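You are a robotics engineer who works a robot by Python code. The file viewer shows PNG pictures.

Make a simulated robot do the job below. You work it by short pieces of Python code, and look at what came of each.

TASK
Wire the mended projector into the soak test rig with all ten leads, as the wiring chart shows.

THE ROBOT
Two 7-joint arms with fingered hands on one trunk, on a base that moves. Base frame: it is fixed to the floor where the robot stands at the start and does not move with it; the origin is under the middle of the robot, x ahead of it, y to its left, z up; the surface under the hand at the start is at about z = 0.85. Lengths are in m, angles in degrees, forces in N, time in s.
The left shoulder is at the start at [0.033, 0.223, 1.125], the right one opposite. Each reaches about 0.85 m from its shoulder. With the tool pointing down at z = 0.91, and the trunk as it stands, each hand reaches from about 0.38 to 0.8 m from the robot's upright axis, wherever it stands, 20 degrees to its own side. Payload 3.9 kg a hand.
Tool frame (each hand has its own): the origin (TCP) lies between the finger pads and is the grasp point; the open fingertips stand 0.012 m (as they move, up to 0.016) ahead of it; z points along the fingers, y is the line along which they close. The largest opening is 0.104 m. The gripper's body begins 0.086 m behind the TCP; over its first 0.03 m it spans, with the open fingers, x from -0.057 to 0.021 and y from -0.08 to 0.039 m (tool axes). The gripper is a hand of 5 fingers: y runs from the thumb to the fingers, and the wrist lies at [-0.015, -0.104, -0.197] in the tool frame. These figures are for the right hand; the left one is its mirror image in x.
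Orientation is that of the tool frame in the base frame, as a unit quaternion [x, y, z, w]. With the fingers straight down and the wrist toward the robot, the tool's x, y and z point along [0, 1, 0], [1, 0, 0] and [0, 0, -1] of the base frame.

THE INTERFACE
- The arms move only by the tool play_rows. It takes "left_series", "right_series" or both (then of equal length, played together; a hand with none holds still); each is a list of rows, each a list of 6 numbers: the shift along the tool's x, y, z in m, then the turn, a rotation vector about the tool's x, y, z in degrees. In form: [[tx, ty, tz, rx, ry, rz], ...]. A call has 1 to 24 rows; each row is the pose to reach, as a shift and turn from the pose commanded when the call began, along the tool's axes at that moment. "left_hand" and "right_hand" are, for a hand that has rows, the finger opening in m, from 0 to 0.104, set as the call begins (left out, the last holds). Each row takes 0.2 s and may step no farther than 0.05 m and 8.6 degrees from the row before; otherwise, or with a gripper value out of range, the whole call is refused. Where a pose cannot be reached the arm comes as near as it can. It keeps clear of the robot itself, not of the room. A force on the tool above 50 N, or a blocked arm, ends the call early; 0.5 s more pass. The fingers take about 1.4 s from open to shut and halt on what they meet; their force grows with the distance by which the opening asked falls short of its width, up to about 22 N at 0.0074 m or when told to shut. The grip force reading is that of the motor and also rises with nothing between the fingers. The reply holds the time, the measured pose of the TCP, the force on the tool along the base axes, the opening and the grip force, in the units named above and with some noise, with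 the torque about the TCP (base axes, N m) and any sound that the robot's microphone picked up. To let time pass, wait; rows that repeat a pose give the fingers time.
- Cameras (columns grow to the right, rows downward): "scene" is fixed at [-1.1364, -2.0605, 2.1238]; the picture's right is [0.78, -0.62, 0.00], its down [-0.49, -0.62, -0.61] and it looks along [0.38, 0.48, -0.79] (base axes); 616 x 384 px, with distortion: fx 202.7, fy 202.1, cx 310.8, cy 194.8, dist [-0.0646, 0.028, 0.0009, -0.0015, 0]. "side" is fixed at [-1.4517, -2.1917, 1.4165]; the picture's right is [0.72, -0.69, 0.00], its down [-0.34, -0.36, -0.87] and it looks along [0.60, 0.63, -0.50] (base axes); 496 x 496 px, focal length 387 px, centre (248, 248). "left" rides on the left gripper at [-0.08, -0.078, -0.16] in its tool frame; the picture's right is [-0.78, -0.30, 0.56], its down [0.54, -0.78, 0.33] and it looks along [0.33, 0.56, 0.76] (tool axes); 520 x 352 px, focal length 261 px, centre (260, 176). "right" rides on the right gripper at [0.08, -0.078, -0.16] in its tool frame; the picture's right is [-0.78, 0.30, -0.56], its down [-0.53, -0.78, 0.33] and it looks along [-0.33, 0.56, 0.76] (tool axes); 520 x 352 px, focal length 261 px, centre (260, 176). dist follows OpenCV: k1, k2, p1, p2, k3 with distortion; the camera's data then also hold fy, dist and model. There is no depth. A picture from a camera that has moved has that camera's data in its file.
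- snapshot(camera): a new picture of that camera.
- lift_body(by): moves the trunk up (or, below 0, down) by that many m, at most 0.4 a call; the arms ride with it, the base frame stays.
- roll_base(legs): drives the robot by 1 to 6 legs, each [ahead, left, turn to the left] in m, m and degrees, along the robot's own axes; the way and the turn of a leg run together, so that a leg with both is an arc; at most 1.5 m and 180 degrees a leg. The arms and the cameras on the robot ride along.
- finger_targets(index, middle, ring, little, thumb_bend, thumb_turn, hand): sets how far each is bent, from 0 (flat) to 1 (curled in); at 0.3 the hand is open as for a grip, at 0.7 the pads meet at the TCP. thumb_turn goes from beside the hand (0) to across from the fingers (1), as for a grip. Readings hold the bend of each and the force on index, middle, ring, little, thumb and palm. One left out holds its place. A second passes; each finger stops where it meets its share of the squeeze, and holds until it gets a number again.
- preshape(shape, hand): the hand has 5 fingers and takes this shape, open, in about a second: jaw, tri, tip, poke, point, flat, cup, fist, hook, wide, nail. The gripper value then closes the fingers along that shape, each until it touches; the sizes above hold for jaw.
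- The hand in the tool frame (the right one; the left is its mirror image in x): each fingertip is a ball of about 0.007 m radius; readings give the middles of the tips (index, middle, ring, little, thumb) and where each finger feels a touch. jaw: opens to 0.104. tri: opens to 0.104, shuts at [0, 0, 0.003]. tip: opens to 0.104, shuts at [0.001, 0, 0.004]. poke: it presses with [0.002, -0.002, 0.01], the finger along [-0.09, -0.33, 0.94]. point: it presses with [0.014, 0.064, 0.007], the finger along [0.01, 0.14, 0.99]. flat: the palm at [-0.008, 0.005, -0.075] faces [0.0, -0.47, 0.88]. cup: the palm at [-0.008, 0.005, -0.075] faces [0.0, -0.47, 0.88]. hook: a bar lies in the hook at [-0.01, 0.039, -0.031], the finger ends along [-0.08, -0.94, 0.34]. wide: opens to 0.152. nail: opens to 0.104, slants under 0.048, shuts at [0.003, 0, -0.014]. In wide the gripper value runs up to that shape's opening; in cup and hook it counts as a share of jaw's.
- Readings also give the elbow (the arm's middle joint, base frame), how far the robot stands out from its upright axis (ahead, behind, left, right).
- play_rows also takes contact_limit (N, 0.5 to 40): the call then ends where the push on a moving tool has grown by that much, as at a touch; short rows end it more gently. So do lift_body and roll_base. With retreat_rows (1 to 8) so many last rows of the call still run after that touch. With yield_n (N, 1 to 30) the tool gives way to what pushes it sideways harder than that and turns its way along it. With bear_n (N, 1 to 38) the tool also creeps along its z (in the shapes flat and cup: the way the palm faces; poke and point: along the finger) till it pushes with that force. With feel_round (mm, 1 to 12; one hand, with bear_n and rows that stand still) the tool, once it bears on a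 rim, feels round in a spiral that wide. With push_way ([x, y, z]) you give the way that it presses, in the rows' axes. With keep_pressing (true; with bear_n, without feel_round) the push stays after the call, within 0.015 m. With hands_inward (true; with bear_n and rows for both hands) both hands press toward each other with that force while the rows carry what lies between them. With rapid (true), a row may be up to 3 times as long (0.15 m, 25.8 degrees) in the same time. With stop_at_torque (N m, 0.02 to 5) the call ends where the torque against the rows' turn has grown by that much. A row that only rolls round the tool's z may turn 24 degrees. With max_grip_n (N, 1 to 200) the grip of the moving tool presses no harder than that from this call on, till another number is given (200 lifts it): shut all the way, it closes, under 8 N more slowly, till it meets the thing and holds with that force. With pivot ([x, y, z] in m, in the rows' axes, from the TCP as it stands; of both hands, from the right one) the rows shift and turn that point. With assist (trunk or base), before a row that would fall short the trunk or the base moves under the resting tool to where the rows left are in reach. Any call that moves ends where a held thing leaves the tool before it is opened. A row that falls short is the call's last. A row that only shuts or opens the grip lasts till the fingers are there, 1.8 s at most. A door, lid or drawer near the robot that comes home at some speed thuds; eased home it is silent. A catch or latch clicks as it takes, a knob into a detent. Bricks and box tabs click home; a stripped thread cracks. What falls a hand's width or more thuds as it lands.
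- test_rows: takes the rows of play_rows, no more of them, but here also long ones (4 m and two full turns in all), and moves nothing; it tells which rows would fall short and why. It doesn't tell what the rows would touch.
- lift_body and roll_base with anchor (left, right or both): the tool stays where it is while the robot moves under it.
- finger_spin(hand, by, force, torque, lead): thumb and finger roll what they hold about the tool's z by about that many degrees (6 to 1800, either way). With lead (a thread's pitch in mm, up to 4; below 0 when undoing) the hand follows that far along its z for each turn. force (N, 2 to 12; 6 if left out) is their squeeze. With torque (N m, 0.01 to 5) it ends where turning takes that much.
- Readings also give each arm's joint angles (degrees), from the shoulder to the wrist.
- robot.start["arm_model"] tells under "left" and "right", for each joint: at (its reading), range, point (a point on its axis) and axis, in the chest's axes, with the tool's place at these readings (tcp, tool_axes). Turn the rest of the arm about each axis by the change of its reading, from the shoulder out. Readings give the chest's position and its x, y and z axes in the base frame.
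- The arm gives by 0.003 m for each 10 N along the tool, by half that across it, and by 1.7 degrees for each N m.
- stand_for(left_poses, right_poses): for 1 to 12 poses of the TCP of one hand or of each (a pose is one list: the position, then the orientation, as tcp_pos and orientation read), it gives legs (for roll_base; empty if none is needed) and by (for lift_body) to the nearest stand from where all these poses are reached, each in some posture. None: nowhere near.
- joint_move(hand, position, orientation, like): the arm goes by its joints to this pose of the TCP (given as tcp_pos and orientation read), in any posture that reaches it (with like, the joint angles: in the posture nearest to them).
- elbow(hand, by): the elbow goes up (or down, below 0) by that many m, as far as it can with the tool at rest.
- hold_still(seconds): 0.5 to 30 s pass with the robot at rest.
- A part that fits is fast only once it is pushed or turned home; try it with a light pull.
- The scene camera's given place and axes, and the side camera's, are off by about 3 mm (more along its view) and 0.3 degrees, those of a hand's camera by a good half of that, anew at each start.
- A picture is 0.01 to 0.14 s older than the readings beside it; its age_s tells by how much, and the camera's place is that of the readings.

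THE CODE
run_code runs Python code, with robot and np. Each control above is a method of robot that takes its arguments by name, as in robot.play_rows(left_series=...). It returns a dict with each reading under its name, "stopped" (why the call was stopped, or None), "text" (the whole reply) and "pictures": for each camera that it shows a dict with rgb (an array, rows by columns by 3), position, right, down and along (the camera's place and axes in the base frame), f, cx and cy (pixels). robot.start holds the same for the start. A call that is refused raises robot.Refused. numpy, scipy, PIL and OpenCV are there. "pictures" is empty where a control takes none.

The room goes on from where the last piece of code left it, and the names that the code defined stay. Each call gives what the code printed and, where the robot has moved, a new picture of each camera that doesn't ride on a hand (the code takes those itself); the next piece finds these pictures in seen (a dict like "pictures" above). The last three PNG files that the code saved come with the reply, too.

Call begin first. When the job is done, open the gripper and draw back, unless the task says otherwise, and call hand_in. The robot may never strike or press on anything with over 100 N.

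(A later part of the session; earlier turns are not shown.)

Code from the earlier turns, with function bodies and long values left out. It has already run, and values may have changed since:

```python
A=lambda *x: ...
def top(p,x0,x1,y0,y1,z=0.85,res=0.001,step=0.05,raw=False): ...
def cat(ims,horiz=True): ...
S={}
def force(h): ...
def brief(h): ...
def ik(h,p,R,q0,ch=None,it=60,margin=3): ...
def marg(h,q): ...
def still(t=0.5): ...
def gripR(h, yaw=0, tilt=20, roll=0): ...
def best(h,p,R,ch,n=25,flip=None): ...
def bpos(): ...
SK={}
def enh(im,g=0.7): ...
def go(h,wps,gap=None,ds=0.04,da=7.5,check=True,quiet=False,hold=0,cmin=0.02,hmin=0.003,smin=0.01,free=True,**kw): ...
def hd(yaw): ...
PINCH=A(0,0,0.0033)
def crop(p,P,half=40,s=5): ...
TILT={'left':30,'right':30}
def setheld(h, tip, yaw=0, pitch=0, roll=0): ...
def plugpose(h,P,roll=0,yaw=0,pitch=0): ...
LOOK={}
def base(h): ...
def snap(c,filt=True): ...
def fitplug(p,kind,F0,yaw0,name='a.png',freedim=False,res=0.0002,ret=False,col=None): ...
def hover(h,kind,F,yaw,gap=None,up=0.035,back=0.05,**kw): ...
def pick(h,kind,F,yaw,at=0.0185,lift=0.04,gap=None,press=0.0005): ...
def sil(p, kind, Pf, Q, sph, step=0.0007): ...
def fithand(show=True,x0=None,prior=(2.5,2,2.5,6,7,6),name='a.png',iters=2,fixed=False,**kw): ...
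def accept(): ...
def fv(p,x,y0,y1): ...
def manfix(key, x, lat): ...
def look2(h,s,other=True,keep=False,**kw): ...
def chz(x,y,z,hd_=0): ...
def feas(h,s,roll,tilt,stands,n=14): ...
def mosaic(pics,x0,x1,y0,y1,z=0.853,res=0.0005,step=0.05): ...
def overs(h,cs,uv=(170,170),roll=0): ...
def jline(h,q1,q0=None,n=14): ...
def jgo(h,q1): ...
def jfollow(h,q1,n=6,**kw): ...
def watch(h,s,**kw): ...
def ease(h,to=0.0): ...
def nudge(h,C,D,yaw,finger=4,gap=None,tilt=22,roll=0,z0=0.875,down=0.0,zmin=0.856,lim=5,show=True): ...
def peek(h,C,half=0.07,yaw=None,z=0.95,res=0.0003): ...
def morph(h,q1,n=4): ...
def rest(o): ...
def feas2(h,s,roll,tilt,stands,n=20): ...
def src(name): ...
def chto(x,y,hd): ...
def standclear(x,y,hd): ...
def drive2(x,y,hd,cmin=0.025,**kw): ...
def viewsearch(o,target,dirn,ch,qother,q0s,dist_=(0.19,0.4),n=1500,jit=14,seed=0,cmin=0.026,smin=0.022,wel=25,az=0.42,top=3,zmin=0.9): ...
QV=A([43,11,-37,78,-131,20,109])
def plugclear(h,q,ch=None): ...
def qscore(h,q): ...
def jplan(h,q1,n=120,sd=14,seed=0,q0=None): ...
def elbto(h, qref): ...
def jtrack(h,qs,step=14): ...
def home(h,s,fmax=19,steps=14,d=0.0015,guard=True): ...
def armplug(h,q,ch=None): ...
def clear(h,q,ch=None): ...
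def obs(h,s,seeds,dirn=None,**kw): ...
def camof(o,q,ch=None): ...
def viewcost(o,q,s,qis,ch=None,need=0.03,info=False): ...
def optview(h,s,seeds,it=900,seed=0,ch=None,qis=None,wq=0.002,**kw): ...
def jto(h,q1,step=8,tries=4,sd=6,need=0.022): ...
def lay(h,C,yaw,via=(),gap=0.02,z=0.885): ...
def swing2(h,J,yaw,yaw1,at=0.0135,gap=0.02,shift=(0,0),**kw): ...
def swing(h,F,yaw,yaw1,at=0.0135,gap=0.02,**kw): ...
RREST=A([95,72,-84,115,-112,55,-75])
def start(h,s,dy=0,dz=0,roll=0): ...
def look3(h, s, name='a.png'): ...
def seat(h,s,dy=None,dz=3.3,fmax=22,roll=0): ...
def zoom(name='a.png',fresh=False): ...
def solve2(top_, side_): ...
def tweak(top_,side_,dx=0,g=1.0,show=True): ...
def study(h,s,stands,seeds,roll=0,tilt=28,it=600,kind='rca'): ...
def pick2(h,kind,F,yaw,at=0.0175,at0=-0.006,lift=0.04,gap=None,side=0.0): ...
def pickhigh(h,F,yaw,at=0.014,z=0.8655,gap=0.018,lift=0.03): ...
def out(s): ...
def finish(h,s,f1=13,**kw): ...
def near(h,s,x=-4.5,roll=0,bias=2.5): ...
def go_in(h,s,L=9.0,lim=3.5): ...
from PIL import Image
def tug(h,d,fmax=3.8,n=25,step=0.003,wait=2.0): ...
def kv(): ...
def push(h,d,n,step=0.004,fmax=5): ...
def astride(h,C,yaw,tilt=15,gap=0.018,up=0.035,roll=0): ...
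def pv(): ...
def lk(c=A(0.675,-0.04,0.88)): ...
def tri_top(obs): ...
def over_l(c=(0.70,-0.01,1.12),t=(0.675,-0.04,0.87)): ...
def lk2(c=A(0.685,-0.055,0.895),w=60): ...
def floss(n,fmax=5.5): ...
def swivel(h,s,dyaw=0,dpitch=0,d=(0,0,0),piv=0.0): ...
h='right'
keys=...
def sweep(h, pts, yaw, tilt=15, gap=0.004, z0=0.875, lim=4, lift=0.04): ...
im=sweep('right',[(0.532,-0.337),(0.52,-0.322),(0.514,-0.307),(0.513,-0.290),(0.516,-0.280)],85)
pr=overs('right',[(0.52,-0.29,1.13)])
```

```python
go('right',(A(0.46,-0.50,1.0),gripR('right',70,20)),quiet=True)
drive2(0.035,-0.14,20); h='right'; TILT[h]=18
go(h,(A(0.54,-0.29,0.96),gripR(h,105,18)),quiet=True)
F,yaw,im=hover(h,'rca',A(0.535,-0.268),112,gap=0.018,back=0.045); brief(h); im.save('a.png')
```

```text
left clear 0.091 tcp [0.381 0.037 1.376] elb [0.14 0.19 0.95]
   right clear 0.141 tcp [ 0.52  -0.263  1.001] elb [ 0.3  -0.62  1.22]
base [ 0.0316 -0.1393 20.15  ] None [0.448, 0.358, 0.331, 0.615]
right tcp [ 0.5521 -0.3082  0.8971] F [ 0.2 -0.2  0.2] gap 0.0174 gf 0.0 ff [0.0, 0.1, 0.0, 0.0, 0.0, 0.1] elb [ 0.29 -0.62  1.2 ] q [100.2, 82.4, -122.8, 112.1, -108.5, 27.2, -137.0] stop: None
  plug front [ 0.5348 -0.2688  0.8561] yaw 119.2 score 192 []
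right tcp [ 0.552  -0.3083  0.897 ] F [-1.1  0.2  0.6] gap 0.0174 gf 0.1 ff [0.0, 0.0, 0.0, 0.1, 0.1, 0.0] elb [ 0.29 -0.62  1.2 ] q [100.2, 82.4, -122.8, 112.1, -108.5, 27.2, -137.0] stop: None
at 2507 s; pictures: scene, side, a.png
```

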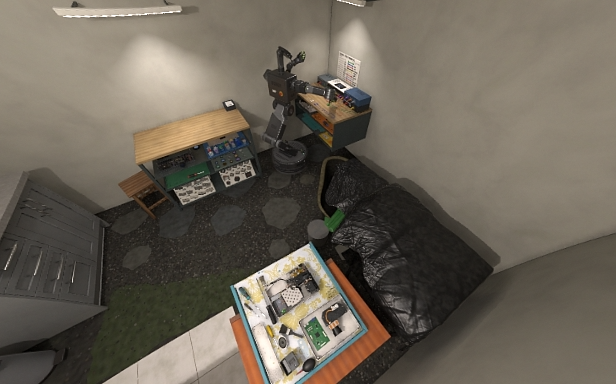

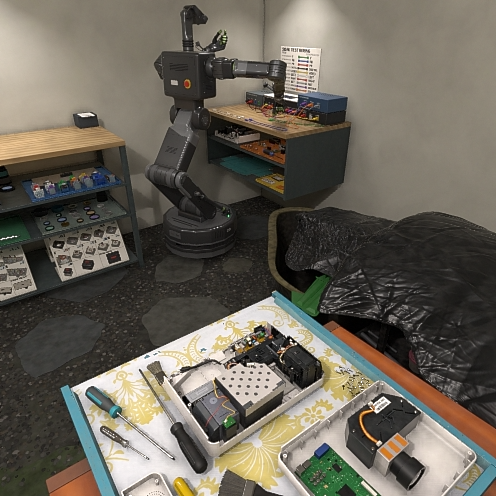

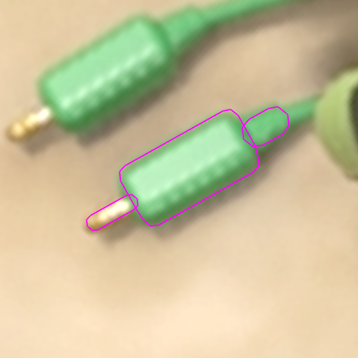

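```python
yw=116; C=A(F[0],F[1],0)-hd(yaw)*0.015; F1=C+hd(yw)*0.015
im=pick2(h,'rca',F1,yw,at=0.015,at0=-0.016,lift=0.025,gap=0.018,side=0.002); im.save('a.png')
```

```text
>> stopped in row 10 (right hand): the force on the tool changed by as much as was asked; the commanded pose now lies on the row's line, as far along as the tool got
right tcp [ 0.5268 -0.2559  0.8629] F [0.4 1.  0.4] gap 0.0181 gf 0.1 ff [0.0, 0.1, 0.1, 0.0, 0.7, 0.0] elb [ 0.33 -0.59  1.19] q [91.1, 74.6, -120.4, 114.2, -126.6, 24.6, -119.3] stop: stopped in row 10 (right hand): the force on the tool changed by as much as was asked; the commanded pose now lies on the row's line, as far along as the tool got
right tcp [ 0.5416 -0.2832  0.8639] F [-1.4 -1.1  2.9] gap 0.0063 gf 5.9 ff [5.1, 0.0, 0.1, 0.0, 7.8, 0.0] elb [ 0.32 -0.6   1.19] q [93.4, 76.9, -122.4, 110.7, -117.0, 22.1, -130.6] stop: None
right tcp [ 0.5419 -0.2827  0.8636] F [-0.3  0.8  2.5] gap 0.006 gf 10.8 ff [10.2, 0.0, 0.0, 0.0, 12.2, 0.1] elb [ 0.32 -0.6   1.19] q [93.3, 76.8, -122.4, 110.7, -117.2, 22.1, -130.4] stop: None
right tcp [ 0.5421 -0.2834  0.8875] F [ 0.1 -0.6 -1.2] gap 0.0072 gf 9.7 ff [9.5, 0.0, 0.1, 0.1, 9.4, 0.0] elb [ 0.31 -0.61  1.2 ] q [96.6, 78.9, -121.1, 112.9, -112.0, 26.1, -134.8] stop: None
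at 2523 s; pictures: scene, side, a.png
```

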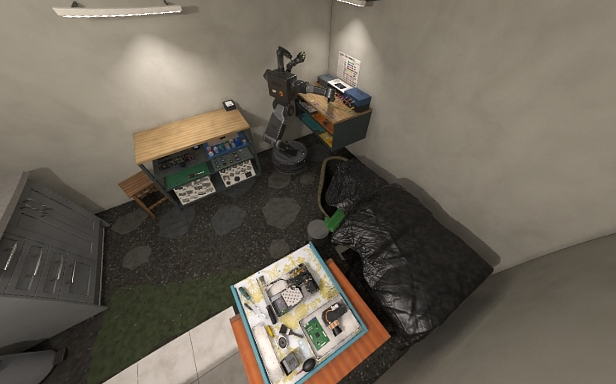

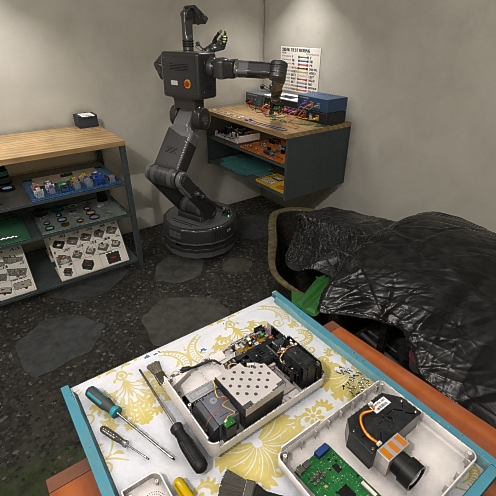

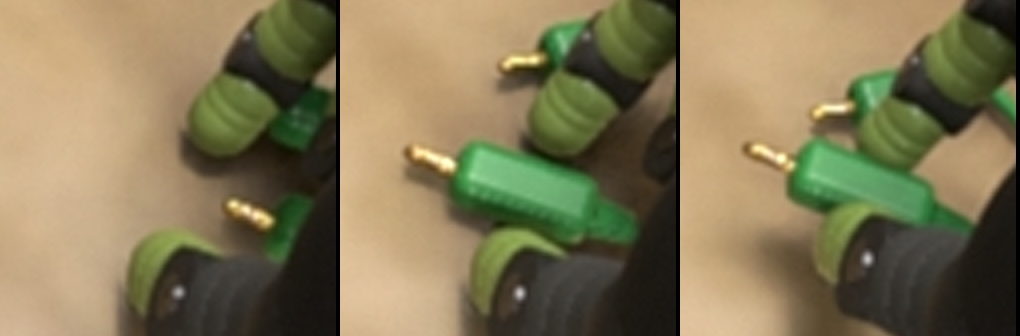

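```python
r=go(h,[(A(0.505,-0.21,0.888),gripR(h,108,18)),(A(0.495,-0.05,0.888),gripR(h,95,18))],ds=0.012,da=6,contact_limit=3); still(); print(force(h).round(1))
if not r['stopped']:
    im=lay(h,(0.515,0.17),80,via=[(A(0.495,0.10,0.885),gripR(h,88,18))],z=0.878); im.save('a.png')
```

```text
right tcp [ 0.4956 -0.0499  0.8875] F [-0.1 -0.3 -0.7] gap 0.0083 gf 9.6 ff [8.9, 0.0, 0.0, 0.0, 8.9, 0.1] elb [ 0.44 -0.42  1.16] q [83.3, 37.9, -106.1, 116.8, -147.9, 68.3, -62.9] stop: None
[ 0.1 -0.2  0.1]
right tcp [0.515  0.1692 0.8769] F [ 0.3 -0.6  0. ] gap 0.006 gf 9.8 ff [9.1, 0.1, 0.0, 0.0, 9.0, 0.0] elb [ 0.4  -0.18  1.12] q [77.0, -5.3, -96.7, 67.3, -142.8, 77.2, -60.8] stop: None
  >> stopped in row 8 (right hand): the force on the tool changed by as much as was asked; the commanded pose now lies on the row's line, as far along as the tool got
right tcp [0.5139 0.1717 0.8631] F [-0.  -0.7  1.1] gap 0.0058 gf 11.0 ff [10.1, 0.0, 0.0, 0.1, 11.1, 0.0] elb [ 0.4  -0.18  1.11] q [75.6, -6.0, -97.7, 65.5, -143.7, 75.7, -60.3] stop: stopped in row 8 (right hand): the force on the tool changed by as much as was asked; the commanded pose now lies on the row's line, as far along as the tool got
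right tcp [0.5135 0.1706 0.8632] F [0.5 0.2 0.4] gap 0.0214 gf 0.0 ff [0.1, 0.1, 0.0, 0.0, 1.1, 0.0] elb [ 0.4  -0.18  1.11] q [75.6, -5.8, -97.7, 65.8, -143.7, 75.8, -60.2] stop: None
at 2553 s; pictures: scene, side, a.png
```

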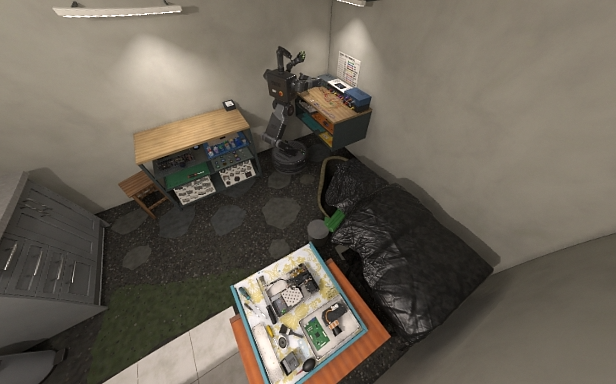

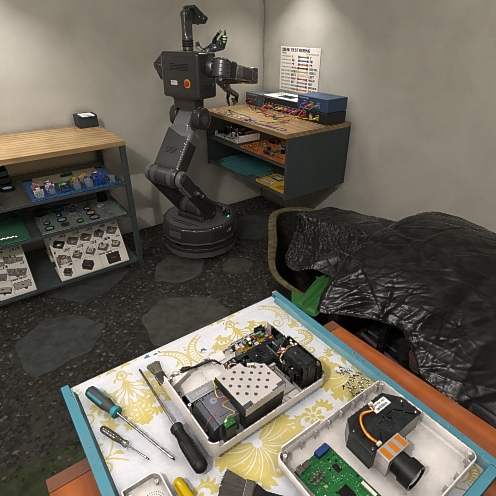

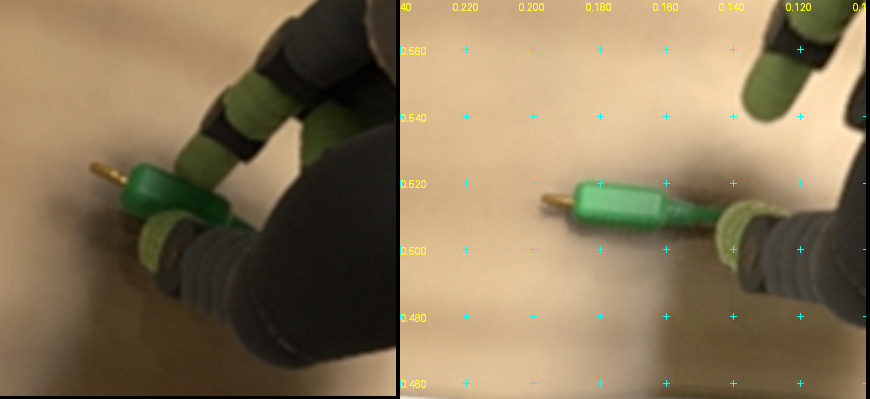

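```python
go(h,(A(0.50,0.0,0.97),gripR(h,85,18)),quiet=True)
pr=overs('right',[(0.52,-0.08,1.13),(0.55,-0.30,1.14)]); mosaic(pr,0.38,0.74,-0.55,0.10,res=0.0005,z=0.856).save('a.png')
```

```text
at 2559 s; pictures: scene, side, a.png
```

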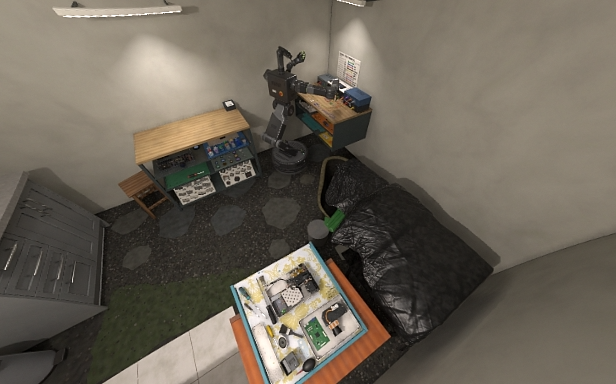

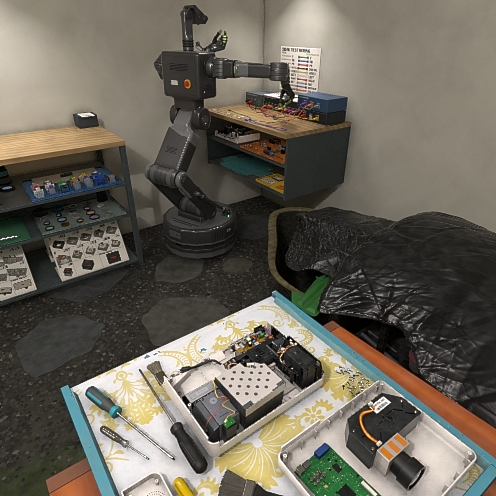

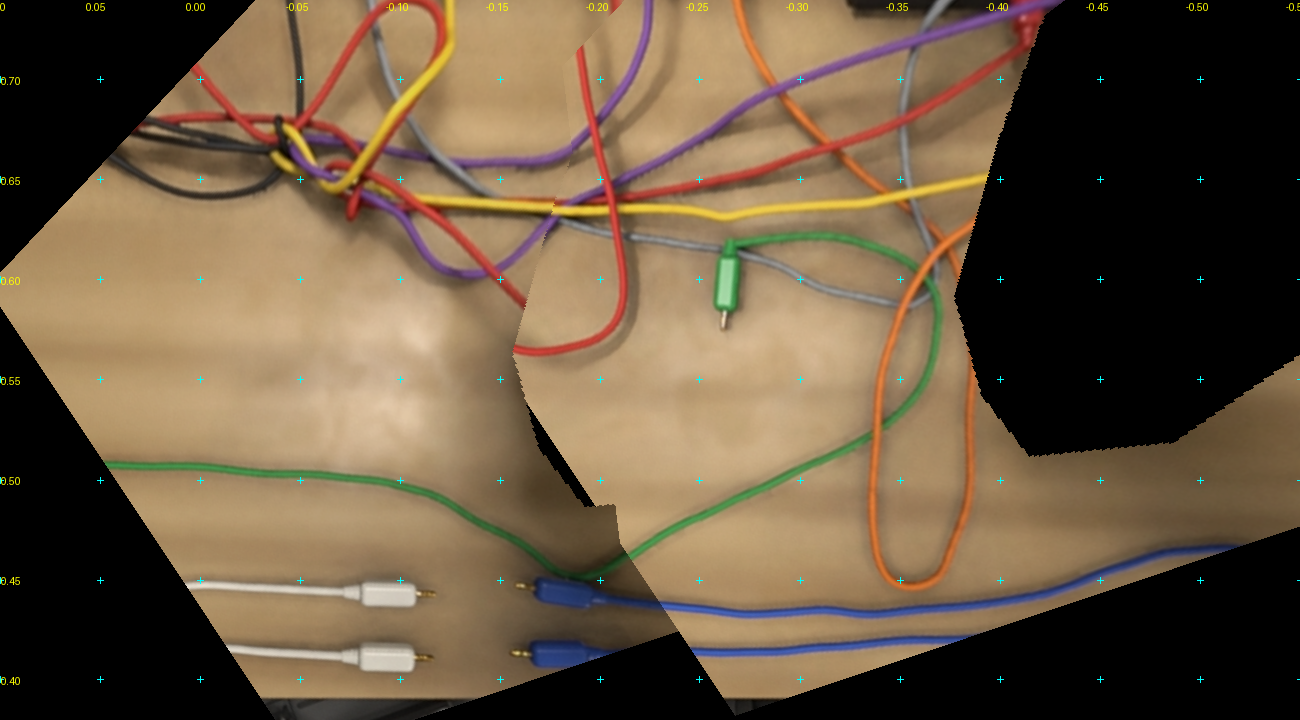

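```python
go('right',(A(0.48,-0.40,1.04),gripR('right',70,20)),quiet=True)
drive2(0.11,-0.385,10)
jto('right',A(RREST),step=12)
h='left'; TILT[h]=18
ch=chz(*bpos()[:2],1.196,bpos()[2])
q,e=ik(h,A(0.55,-0.2,0.98),gripR(h,-10,18),A([90,30,-100,100,-125,100,-30])); print(q.round(0),e)
jto(h,q,step=12)
```

```text
left clear 0.086 tcp [ 0.483 -0.274  1.377] elb [ 0.28 -0.08  0.95]
   right clear 0.167 tcp [ 0.502 -0.719  1.043] elb [ 0.13 -0.93  1.2 ]
base [ 0.1068 -0.3807 10.35  ] None [0.443, 0.358, 0.331, 0.609]
  via [  94.   90.  -85.  128. -115.   61.  -85.] score 0.115 cap 0.045
right tcp [ 0.6708 -0.5432  1.1163] F [ 0.  -0.1 -0.5] gap 0.0198 gf 0.1 ff [0.0, 0.1, 0.1, 0.1, 0.0, 0.0] elb [ 0.34 -0.88  1.21] q [91.2, 71.9, -79.5, 115.2, -112.6, 56.2, -75.6] stop: None
[  92.   22.  -98.  110. -121.  111.  -20.] 1.059755778124165e-06
  via [  64.   16.  -56.  120. -122.   72.  -38.] score 0.084 cap 0.045
left tcp [ 0.5498 -0.1995  0.9826] F [-0.2 -0.5  0.1] gap 0.0139 gf 0.0 ff [0.1, 0.0, 0.1, 0.0, 0.0, 0.1] elb [ 0.37 -0.    1.23] q [97.2, 21.7, -103.1, 110.5, -117.1, 106.9, -17.4] stop: None
at 2581 s; pictures: scene, side
```

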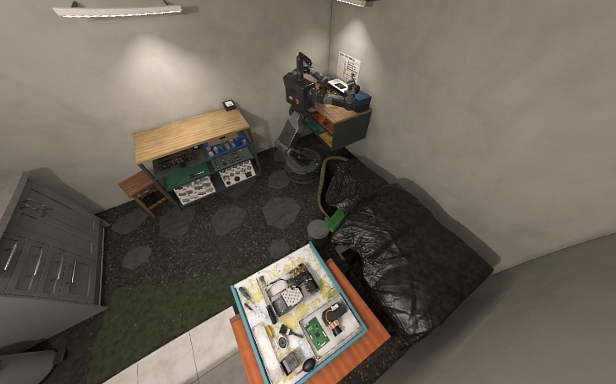

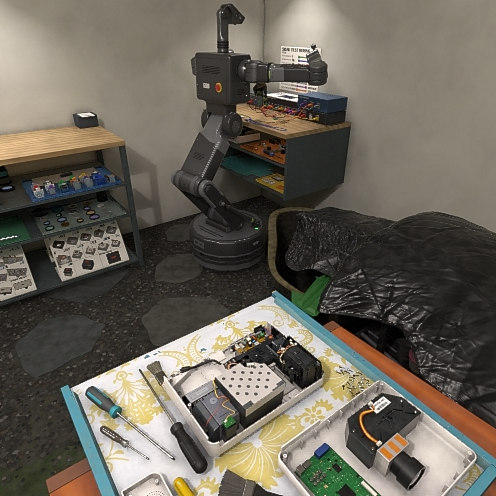

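```python
R=gripR(h,-5,18)
go(h,[(A(0.55,-0.255,0.94),R),(A(0.552,-0.262,0.90),R)],gap=0.02); still()
b=snap(h); F,yaw,im=fitplug(b,'rca',A(0.586,-0.263),178); print(F,yaw)
cat([im,enh(top(b,0.55,0.68,-0.33,-0.19,z=0.856,res=0.0003,step=0.02),0.8)]).save('a.png')
```

```text
left tcp [ 0.5525 -0.2623  0.9003] F [-1.1  0.4  0.4] gap 0.0181 gf 0.0 ff [0.0, 0.1, 0.1, 0.0, 0.1, 0.1] elb [ 0.41 -0.09  1.2 ] q [91.7, 6.0, -112.8, 97.5, -115.1, 101.4, -4.7] stop: None
  plug front [ 0.5851 -0.2623  0.8561] yaw 174.0 score 190 []
[ 0.5851 -0.2623  0.8561] 174.01865109683453
at 2583 s; pictures: scene, side, a.png
```

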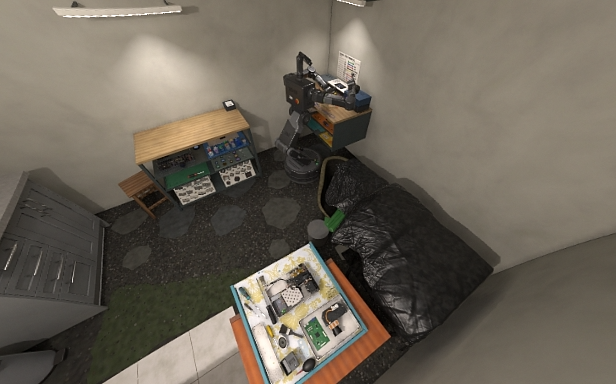

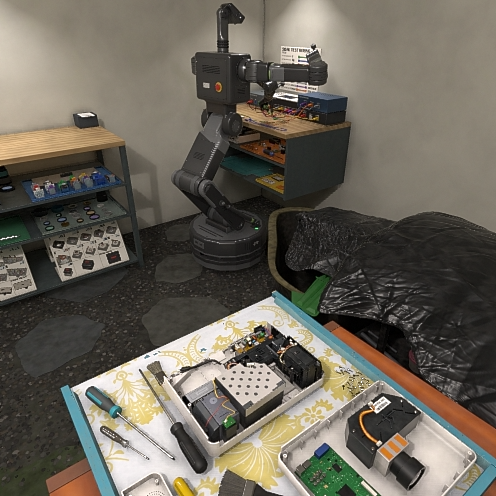

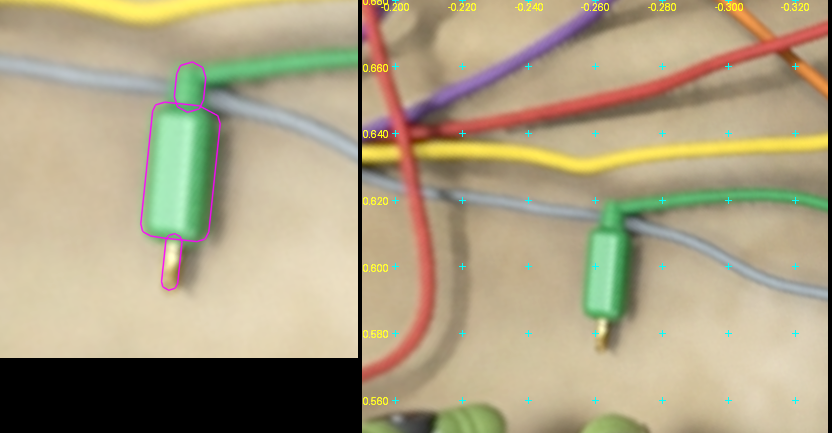

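```python
C=A(F[0],F[1],0)-hd(yaw)*0.013; yw=-7; F1=C+hd(yw)*0.013
im=pick(h,'rca',F1,yw,at=0.013,gap=0.02,press=0.0005,lift=0.028); im.save('b.png')
if S['left_finger forces'][0]>3:
    r=go(h,[(A(0.565,-0.25,0.892),gripR(h,-35,18)),(A(0.53,-0.19,0.892),gripR(h,-62,18)),(A(0.53,-0.06,0.89),gripR(h,-78,18))],ds=0.012,da=6,contact_limit=3); still()
    Image.fromarray(snap(h)['rgb']).resize((1040,704),Image.BICUBIC).save('a.png')
```

```text
>> stopped in row 9 (left hand): the force on the tool changed by as much as was asked; the commanded pose now lies on the row's line, as far along as the tool got
left tcp [ 0.5976 -0.2628  0.8628] F [ 0.5 -0.   0.8] gap 0.0185 gf 0.0 ff [0.1, 0.0, 0.0, 0.0, 0.5, 0.0] elb [ 0.41 -0.1   1.18] q [88.2, 3.0, -115.5, 85.3, -119.2, 94.1, -12.5] stop: stopped in row 9 (left hand): the force on the tool changed by as much as was asked; the commanded pose now lies on the row's line, as far along as the tool got
left tcp [ 0.5976 -0.2629  0.8627] F [ 0.4 -0.2  0.2] gap 0.0073 gf 2.8 ff [3.0, 0.0, 0.0, 0.1, 3.2, 0.0] elb [ 0.41 -0.1   1.18] q [88.2, 3.0, -115.5, 85.2, -119.2, 94.1, -12.5] stop: None
left tcp [ 0.5977 -0.263   0.8625] F [ 0.3 -0.7  0.3] gap 0.0076 gf 10.0 ff [9.3, 0.0, 0.1, 0.0, 9.2, 0.0] elb [ 0.41 -0.1   1.18] q [88.2, 3.0, -115.5, 85.2, -119.2, 94.1, -12.5] stop: None
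left tcp [ 0.5944 -0.265   0.8905] F [-0.5 -0.8 -0.4] gap 0.0075 gf 9.7 ff [9.3, 0.0, 0.1, 0.0, 9.3, 0.0] elb [ 0.41 -0.1   1.2 ] q [91.0, 3.8, -113.7, 87.7, -117.2, 96.3, -13.0] stop: None
left tcp [ 0.5297 -0.0587  0.8897] F [-0.3  0.5  0.5] gap 0.0073 gf 10.0 ff [9.3, 0.0, 0.0, 0.0, 9.3, 0.1] elb [0.19 0.15 1.21] q [97.3, 63.8, -123.3, 113.1, -136.3, 32.7, -94.9] stop: None
at 2605 s; pictures: scene, side, b.png, a.png
```

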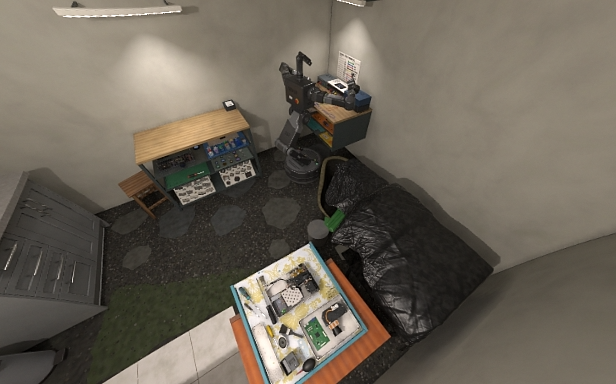

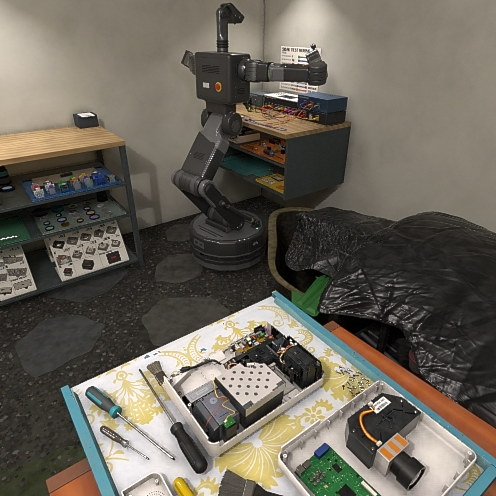

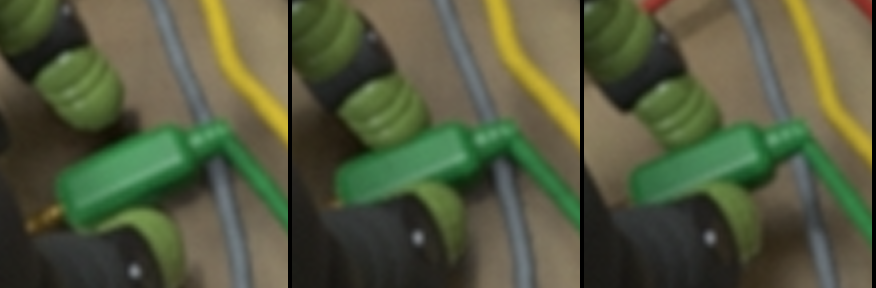

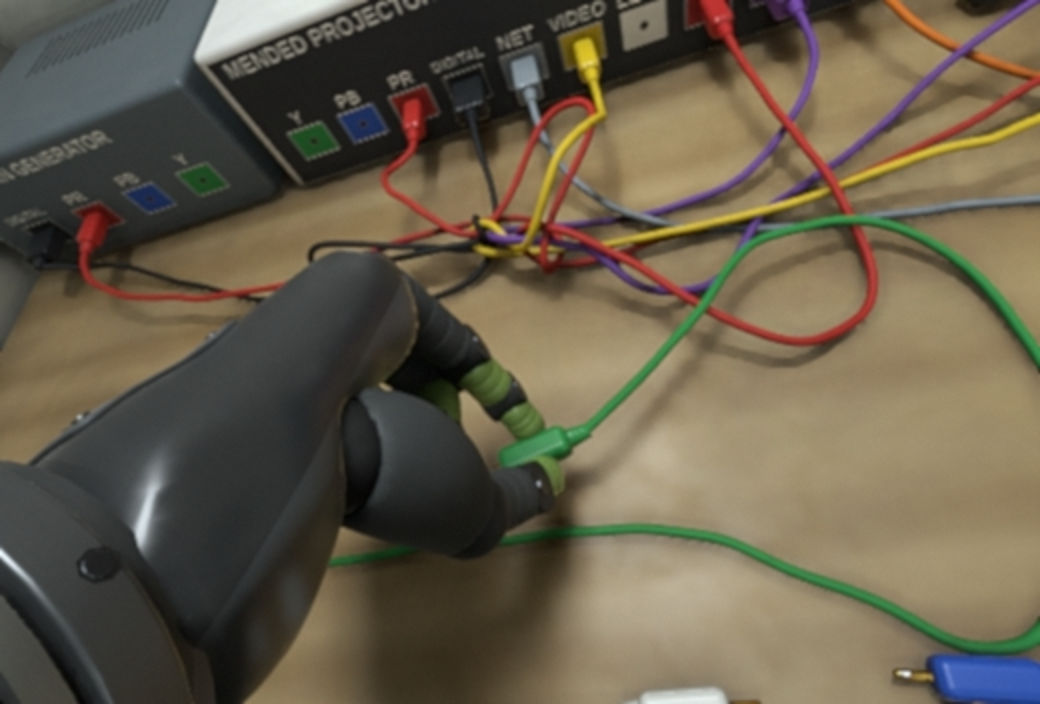

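```python
im=lay(h,(0.595,0.155),-72,via=[(A(0.535,0.05,0.888),gripR(h,-78,18)),(A(0.545,0.14,0.885),gripR(h,-72,18))],z=0.876); im.save('b.png')
vs=[over_l((0.58,0.12,1.14),(0.58,0.12,0.85)),over_l((0.55,-0.12,1.15),(0.56,-0.14,0.85))]
mosaic(vs,0.38,0.79,-0.42,0.32,res=0.0005,z=0.856).save('a.png')
```

```text
left tcp [0.5958 0.1545 0.8749] F [ 0.9 -1.  -0.2] gap 0.007 gf 10.0 ff [8.9, 0.0, 0.0, 0.0, 9.0, 0.0] elb [0.2  0.15 1.18] q [88.8, 63.4, -113.0, 70.2, -68.1, 26.2, -171.4] stop: None
  >> stopped in row 9 (left hand): the force on the tool changed by as much as was asked; the commanded pose now lies on the row's line, as far along as the tool got
left tcp [0.597  0.1543 0.863 ] F [-0.6 -0.7  1.8] gap 0.0059 gf 10.0 ff [9.2, 0.1, 0.0, 0.0, 10.1, 0.0] elb [0.2  0.15 1.17] q [87.1, 62.8, -113.1, 69.6, -68.6, 24.2, -170.8] stop: stopped in row 9 (left hand): the force on the tool changed by as much as was asked; the commanded pose now lies on the row's line, as far along as the tool got
left tcp [0.5963 0.1548 0.8622] F [0.4 0.  1.7] gap 0.0241 gf 0.1 ff [0.1, 0.0, 0.0, 0.1, 1.3, 0.0] elb [0.2  0.15 1.17] q [87.0, 62.8, -113.0, 69.5, -68.5, 24.2, -171.0] stop: None
at 2631 s; pictures: scene, side, b.png, a.png
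```

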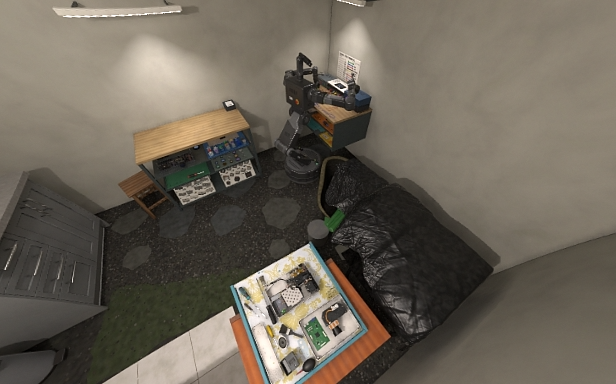

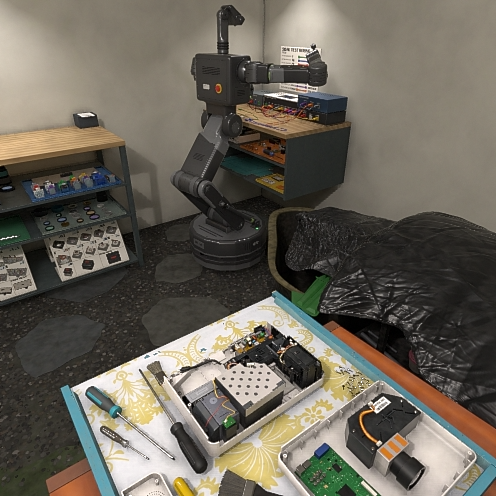

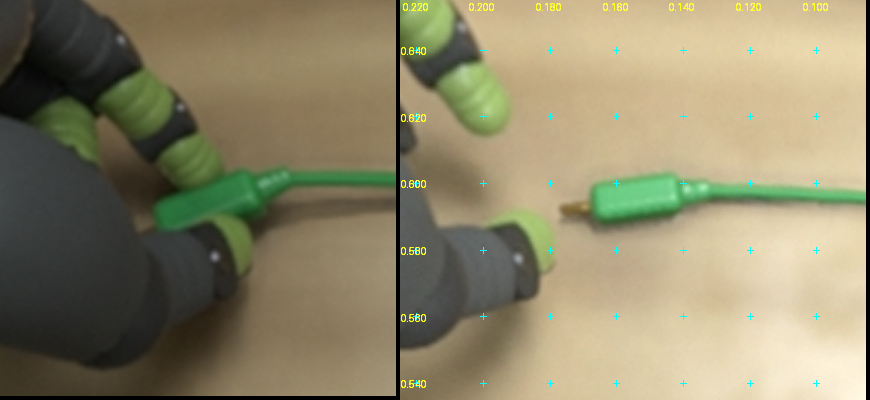

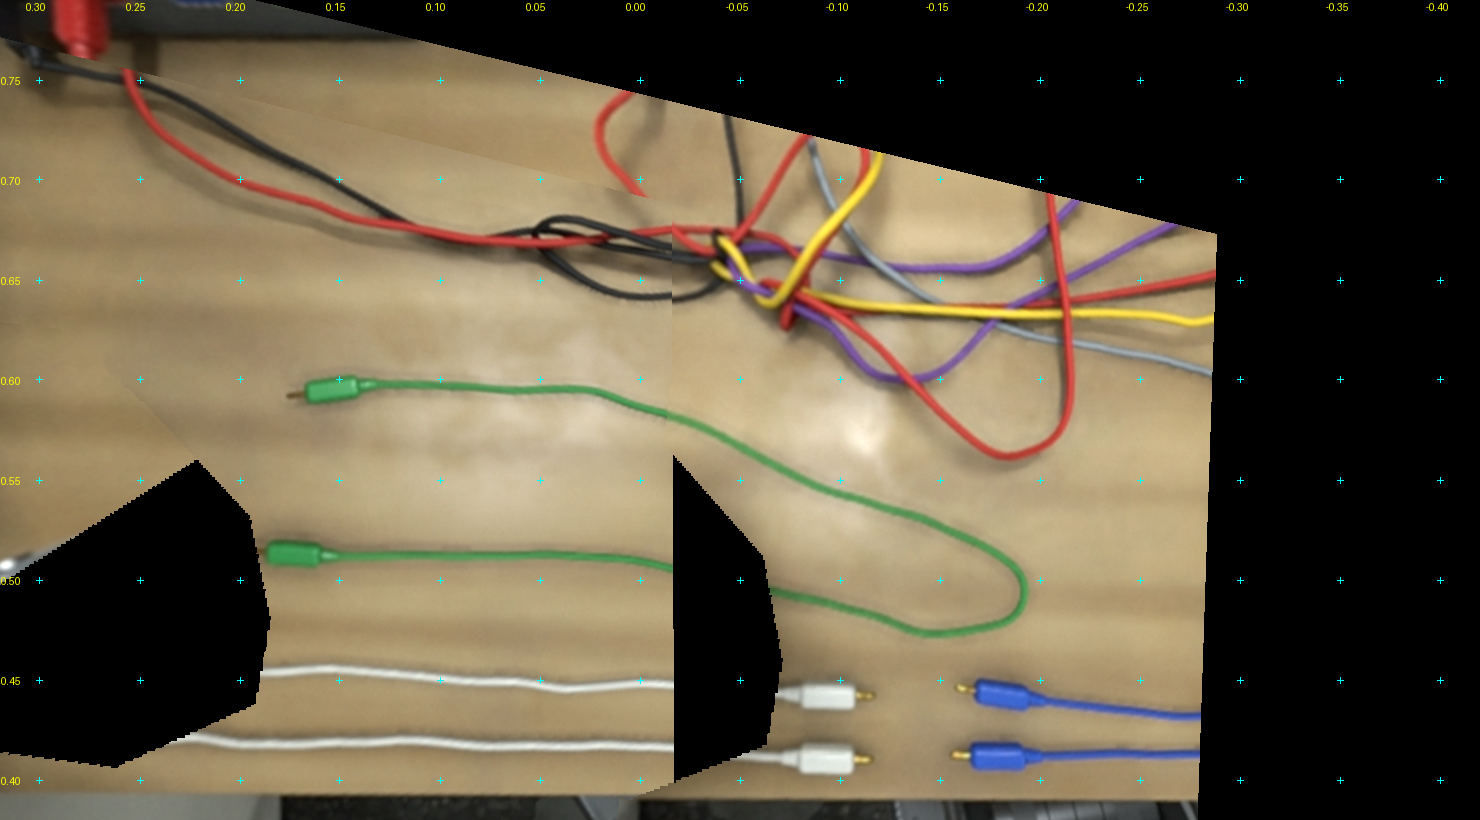

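```python
h='left'; TILT[h]=27
for st in [(0.235,-0.40,1.196,20),(0.20,-0.42,1.196,20),(0.27,-0.42,1.196,25)]:
    ch=chz(*st)
    for nm,p,yw in [('G1',(0.597,0.15),85),('G1',(0.597,0.15),78),('G2',(0.513,0.17),82),('PY',(0.735,0.0635),0),('GY',(0.735,0.1525),0)]:
        qs=[q for q in best(h,A(p[0],p[1],0.865 if nm[0]=='G' and nm!='GY' else 0.89),gripR(h,yw,27),ch,10,1) if q[5]>0]; qs.sort(key=lambda q:-marg(h,q))
        print(st,nm,yw,[(q.round(0).tolist(),round(marg(h,q)),round(float(clear(h,q,ch)),3)) for q in qs[:1]])
print(standclear(0.235,-0.40,20))
```

```text
(0.235, -0.4, 1.196, 20) G1 85 [([93.0, 23.0, -133.0, 54.0, -84.0, 97.0, 12.0], 14, 0.051)]
(0.235, -0.4, 1.196, 20) G1 78 [([94.0, 26.0, -131.0, 61.0, -90.0, 95.0, 11.0], 16, 0.051)]
(0.235, -0.4, 1.196, 20) G2 82 [([97.0, 40.0, -131.0, 80.0, -95.0, 96.0, 20.0], 16, 0.051)]
(0.235, -0.4, 1.196, 20) PY 0 [([75.0, 38.0, -89.0, 85.0, -148.0, 81.0, -45.0], 16, 0.061)]
(0.235, -0.4, 1.196, 20) GY 0 [([75.0, 42.0, -87.0, 75.0, -146.0, 69.0, -55.0], 18, 0.061)]
(0.2, -0.42, 1.196, 20) G1 85 [([86.0, 15.0, -131.0, 30.0, -85.0, 98.0, -2.0], 16, 0.051)]
(0.2, -0.42, 1.196, 20) G1 78 [([89.0, 20.0, -127.0, 42.0, -93.0, 96.0, 0.0], 19, 0.051)]
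(0.2, -0.42, 1.196, 20) G2 82 [([96.0, 34.0, -132.0, 67.0, -92.0, 94.0, 13.0], 15, 0.051)]
(0.2, -0.42, 1.196, 20) PY 0 [([77.0, 33.0, -90.0, 73.0, -146.0, 75.0, -49.0], 18, 0.061)]
(0.2, -0.42, 1.196, 20) GY 0 [([77.0, 36.0, -88.0, 61.0, -143.0, 64.0, -60.0], 21, 0.061)]
(0.27, -0.42, 1.196, 25) G1 85 [([93.0, 22.0, -131.0, 55.0, -87.0, 96.0, 10.0], 16, 0.051)]
(0.27, -0.42, 1.196, 25) G1 78 [([93.0, 26.0, -127.0, 62.0, -96.0, 96.0, 9.0], 19, 0.051)]
(0.27, -0.42, 1.196, 25) G2 82 [([98.0, 38.0, -132.0, 80.0, -96.0, 94.0, 17.0], 15, 0.051)]
(0.27, -0.42, 1.196, 25) PY 0 [([75.0, 37.0, -89.0, 87.0, -148.0, 79.0, -47.0], 16, 0.061)]
(0.27, -0.42, 1.196, 25) GY 0 [([75.0, 41.0, -87.0, 75.0, -146.0, 67.0, -57.0], 18, 0.061)]
   left clear 0.097 tcp [ 0.576 -0.026  0.965] elb [0.29 0.12 1.13]
   right clear 0.093 tcp [ 0.817 -0.466  1.116] elb [ 0.55 -0.85  1.2 ]
[np.float64(0.09679233610066694), np.float64(0.09300863963758599)]
at 2631 s; pictures: none, as the robot has not moved
```

```python
go('right',(base('right')[0]+A(-0.08,0,0),None),quiet=True)
drive2(0.235,-0.40,20)
def goq(h,P,R,seed,step=10):
    q,e=ik(h,A(P),R,A(seed)); print('target',q.round(0),round(e,4),round(marg(h,q))); jto(h,q,step=step); go(h,(A(P),R),quiet=True)
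F0=A(0.595,0.167); yw=84
goq(h,A(F0[0],F0[1],0.91)-hd(yw)*0.045,gripR(h,yw,27),[95,23,-131,62,-86,100,14])
go(h,(None,None),gap=0.022,check=False,quiet=True); still(); b=snap(h); F,yaw,im=fitplug(b,'rca',F0,97); brief(h); im.save('a.png')
```

```text
left clear 0.099 tcp [ 0.574 -0.025  0.966] elb [0.29 0.12 1.13]
   right clear 0.093 tcp [ 0.737 -0.479  1.116] elb [ 0.5  -0.88  1.2 ]
base [ 0.2338 -0.4005 19.65  ] None [0.52, 0.36, 0.549, 0.613]
target [  99.   26. -130.   65.  -85.  101.   17.] 0.0 14
  via [108.  35. -98.  84. -88.  93. -37.] score 0.038 cap 0.030
left tcp [0.5918 0.1219 0.9101] F [ 0.9  0.1 -0.7] gap 0.0226 gf 0.1 ff [0.0, 0.0, 0.0, 0.0, 0.0, 0.1] elb [0.42 0.04 1.22] q [98.8, 26.3, -129.8, 65.2, -84.8, 101.9, 16.7] stop: None
  plug front [0.5939 0.1664 0.8561] yaw 99.0 score 171 []
left tcp [0.5898 0.1214 0.9108] F [0.3 0.  0. ] gap 0.0238 gf 0.1 ff [0.0, 0.1, 0.1, 0.0, 0.0, 0.0] elb [0.41 0.04 1.22] q [99.2, 26.9, -129.7, 66.3, -84.8, 101.6, 17.2] stop: None
at 2657 s; pictures: scene, side, a.png
```

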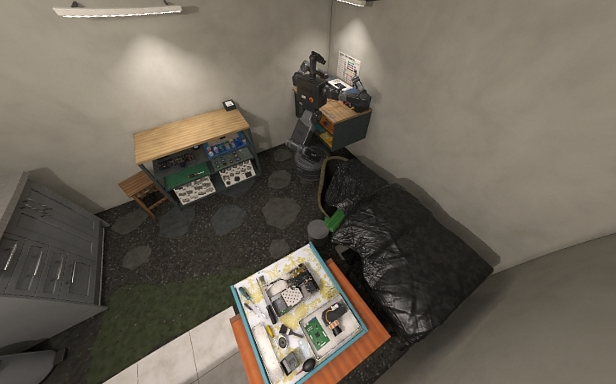

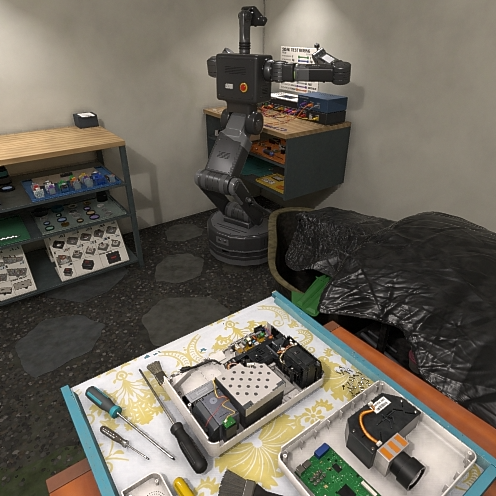

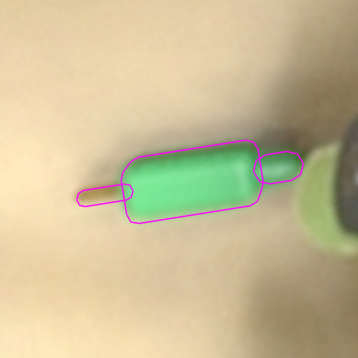

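```python
C=A(F[0],F[1],0)-hd(yaw)*0.017; yw=87; F1=C+hd(yw)*0.017
im=pick(h,'rca',F1,yw,at=0.017,gap=0.022,press=0.0005,lift=0.035); im.save('a.png')
```

```text
>> stopped in row 9 (left hand): the force on the tool changed by as much as was asked; the commanded pose now lies on the row's line, as far along as the tool got
left tcp [0.5981 0.1479 0.8628] F [-0.5  0.3  2. ] gap 0.0221 gf 0.1 ff [0.0, 0.0, 0.0, 0.1, 1.1, 0.0] elb [0.43 0.03 1.18] q [91.2, 23.8, -129.8, 52.3, -85.6, 98.2, 12.3] stop: stopped in row 9 (left hand): the force on the tool changed by as much as was asked; the commanded pose now lies on the row's line, as far along as the tool got
left tcp [0.5964 0.147  0.862 ] F [0.2 0.7 2.3] gap 0.0103 gf 3.2 ff [2.6, 0.1, 0.0, 0.0, 4.1, 0.0] elb [0.43 0.03 1.18] q [91.2, 23.9, -129.8, 52.6, -85.6, 98.1, 12.6] stop: None
left tcp [0.5967 0.147  0.862 ] F [ 0.4 -0.5  0.8] gap 0.008 gf 10.3 ff [8.4, 0.0, 0.0, 0.0, 9.6, 0.0] elb [0.43 0.03 1.18] q [91.2, 23.8, -129.8, 52.6, -85.6, 98.1, 12.5] stop: None
left tcp [0.5965 0.1473 0.897 ] F [ 0.1 -0.5  0.4] gap 0.0081 gf 9.9 ff [8.8, 0.0, 0.0, 0.0, 8.7, 0.0] elb [0.42 0.04 1.2 ] q [95.7, 25.9, -129.4, 57.1, -85.4, 100.9, 13.1] stop: None
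at 2667 s; pictures: scene, side, a.png
```

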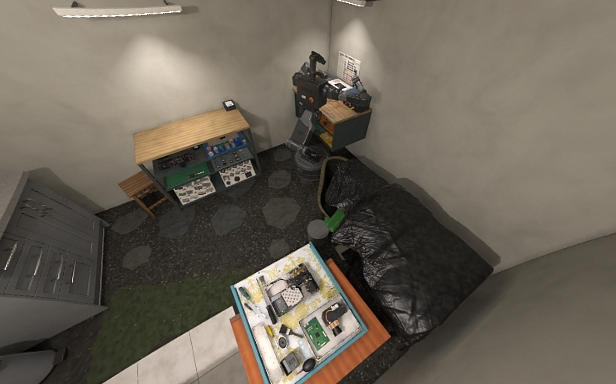

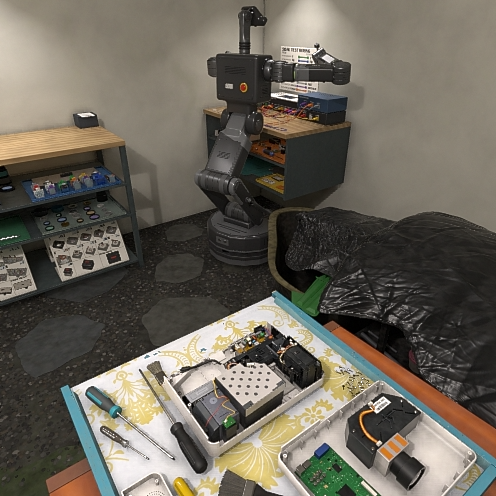

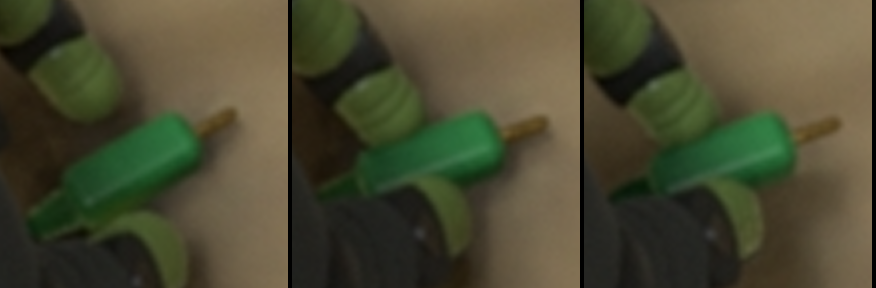

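```python
s='P_Y'; LOOK.clear(); setheld(h,(29,-1.5,-6.5),yaw=-3)
r=go(h,[(A(0.63,0.15,0.925),gripR(h,65,27)),(A(0.68,0.13,0.93),gripR(h,35,27)),plugpose(h,SK[s]+A(-0.04,0.015,0.025)),plugpose(h,SK[s]+A(-0.015,0,0))],ds=0.01,da=6,contact_limit=3); still()
Image.fromarray(snap(h)['rgb']).resize((1040,704),Image.BICUBIC).save('a.png')
CAMZ=0.925
qv=optview(h,s,[A([85,19,-96,77,-154,31,-142]),A([53,32,-66,98,-81,47,-43]),A(QV)],wq=0.0003); print(qv.round(0))
```

```text
left tcp [0.7303 0.0637 0.89  ] F [0.1 0.3 0.4] gap 0.0079 gf 9.8 ff [8.9, 0.1, 0.0, 0.0, 8.9, 0.0] elb [0.39 0.06 1.21] q [97.2, 32.1, -125.4, 84.7, -129.8, 68.4, -25.7] stop: None
   cost 7.27 pen 0.00 D 0.28 el 30 az 16 uv [65. 53.] cl [0.041 0.036 0.038 0.095 0.094] q [  78.    6.  -88.   58. -154.   18. -157.] cam [ 0.699 -0.167  1.019]
   cost 7.17 pen 0.00 D 0.31 el 20 az 14 uv [55. 63.] cl [0.054 0.064 0.036 0.038 0.063] q [  66.   16.  -89.   92. -100.   16.   -3.] cam [ 0.692 -0.219  0.988]
   cost 7.32 pen 0.00 D 0.33 el 17 az 19 uv [41. 73.] cl [0.033 0.111 0.03  0.166 0.057] q [  42.    6.  -42.   87. -135.   17.  106.] cam [ 0.661 -0.231  0.982]
[  66.   16.  -89.   92. -100.   16.   -3.]
at 2677 s; pictures: scene, side, a.png
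```

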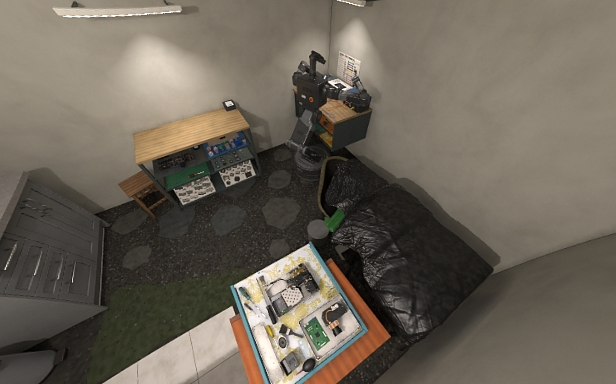

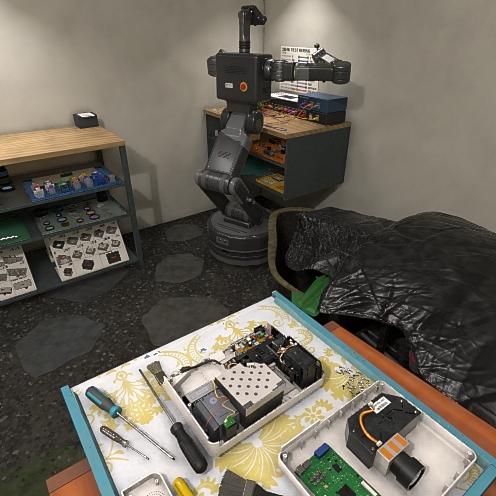

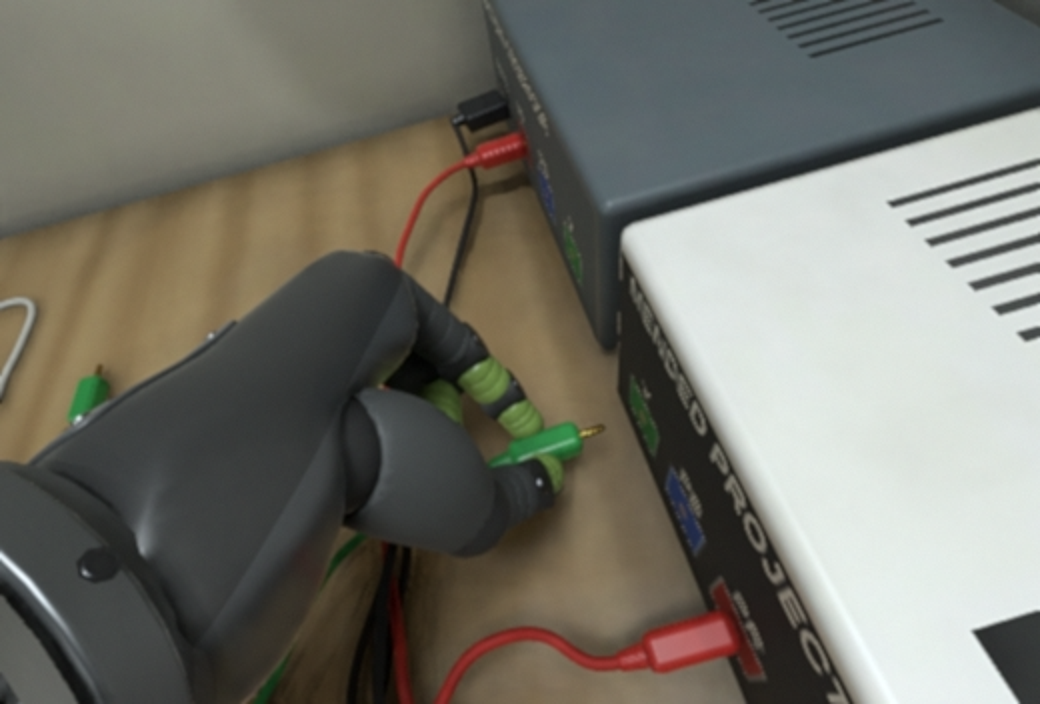

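```python
import inspect, time
print(h, s, qv)
jto('right',qv,step=10); look2(h,s,prior=(2.5,2,2.5,3,10,8))
```

```text
left P_Y [ 65.7707  15.5809 -89.3945  91.9096 -99.7283  16.1366  -2.7492]
  via [  78.   51.  -81.  131. -100.   55.  -46.] score 0.036 cap 0.035
right tcp [ 0.5876 -0.0528  0.9674] F [-0.4 -0.5 -0.3] gap 0.0198 gf 0.1 ff [0.0, 0.0, 0.1, 0.1, 0.0, 0.1] elb [ 0.62 -0.57  1.05] q [65.0, 15.4, -88.4, 91.9, -101.6, 17.0, -1.6] stop: None
  no fix left
  fix right [-0.5 -0.1 -1.2] ['Y']
  fit [ 0.1 -1.2 -0.1 -0.2  1.3 -0. ] tip [-14.7  -1.    0.4] yaw 0.1 pitch 1.4 roll -0.6
at 2689 s; pictures: scene, side, a.png
```

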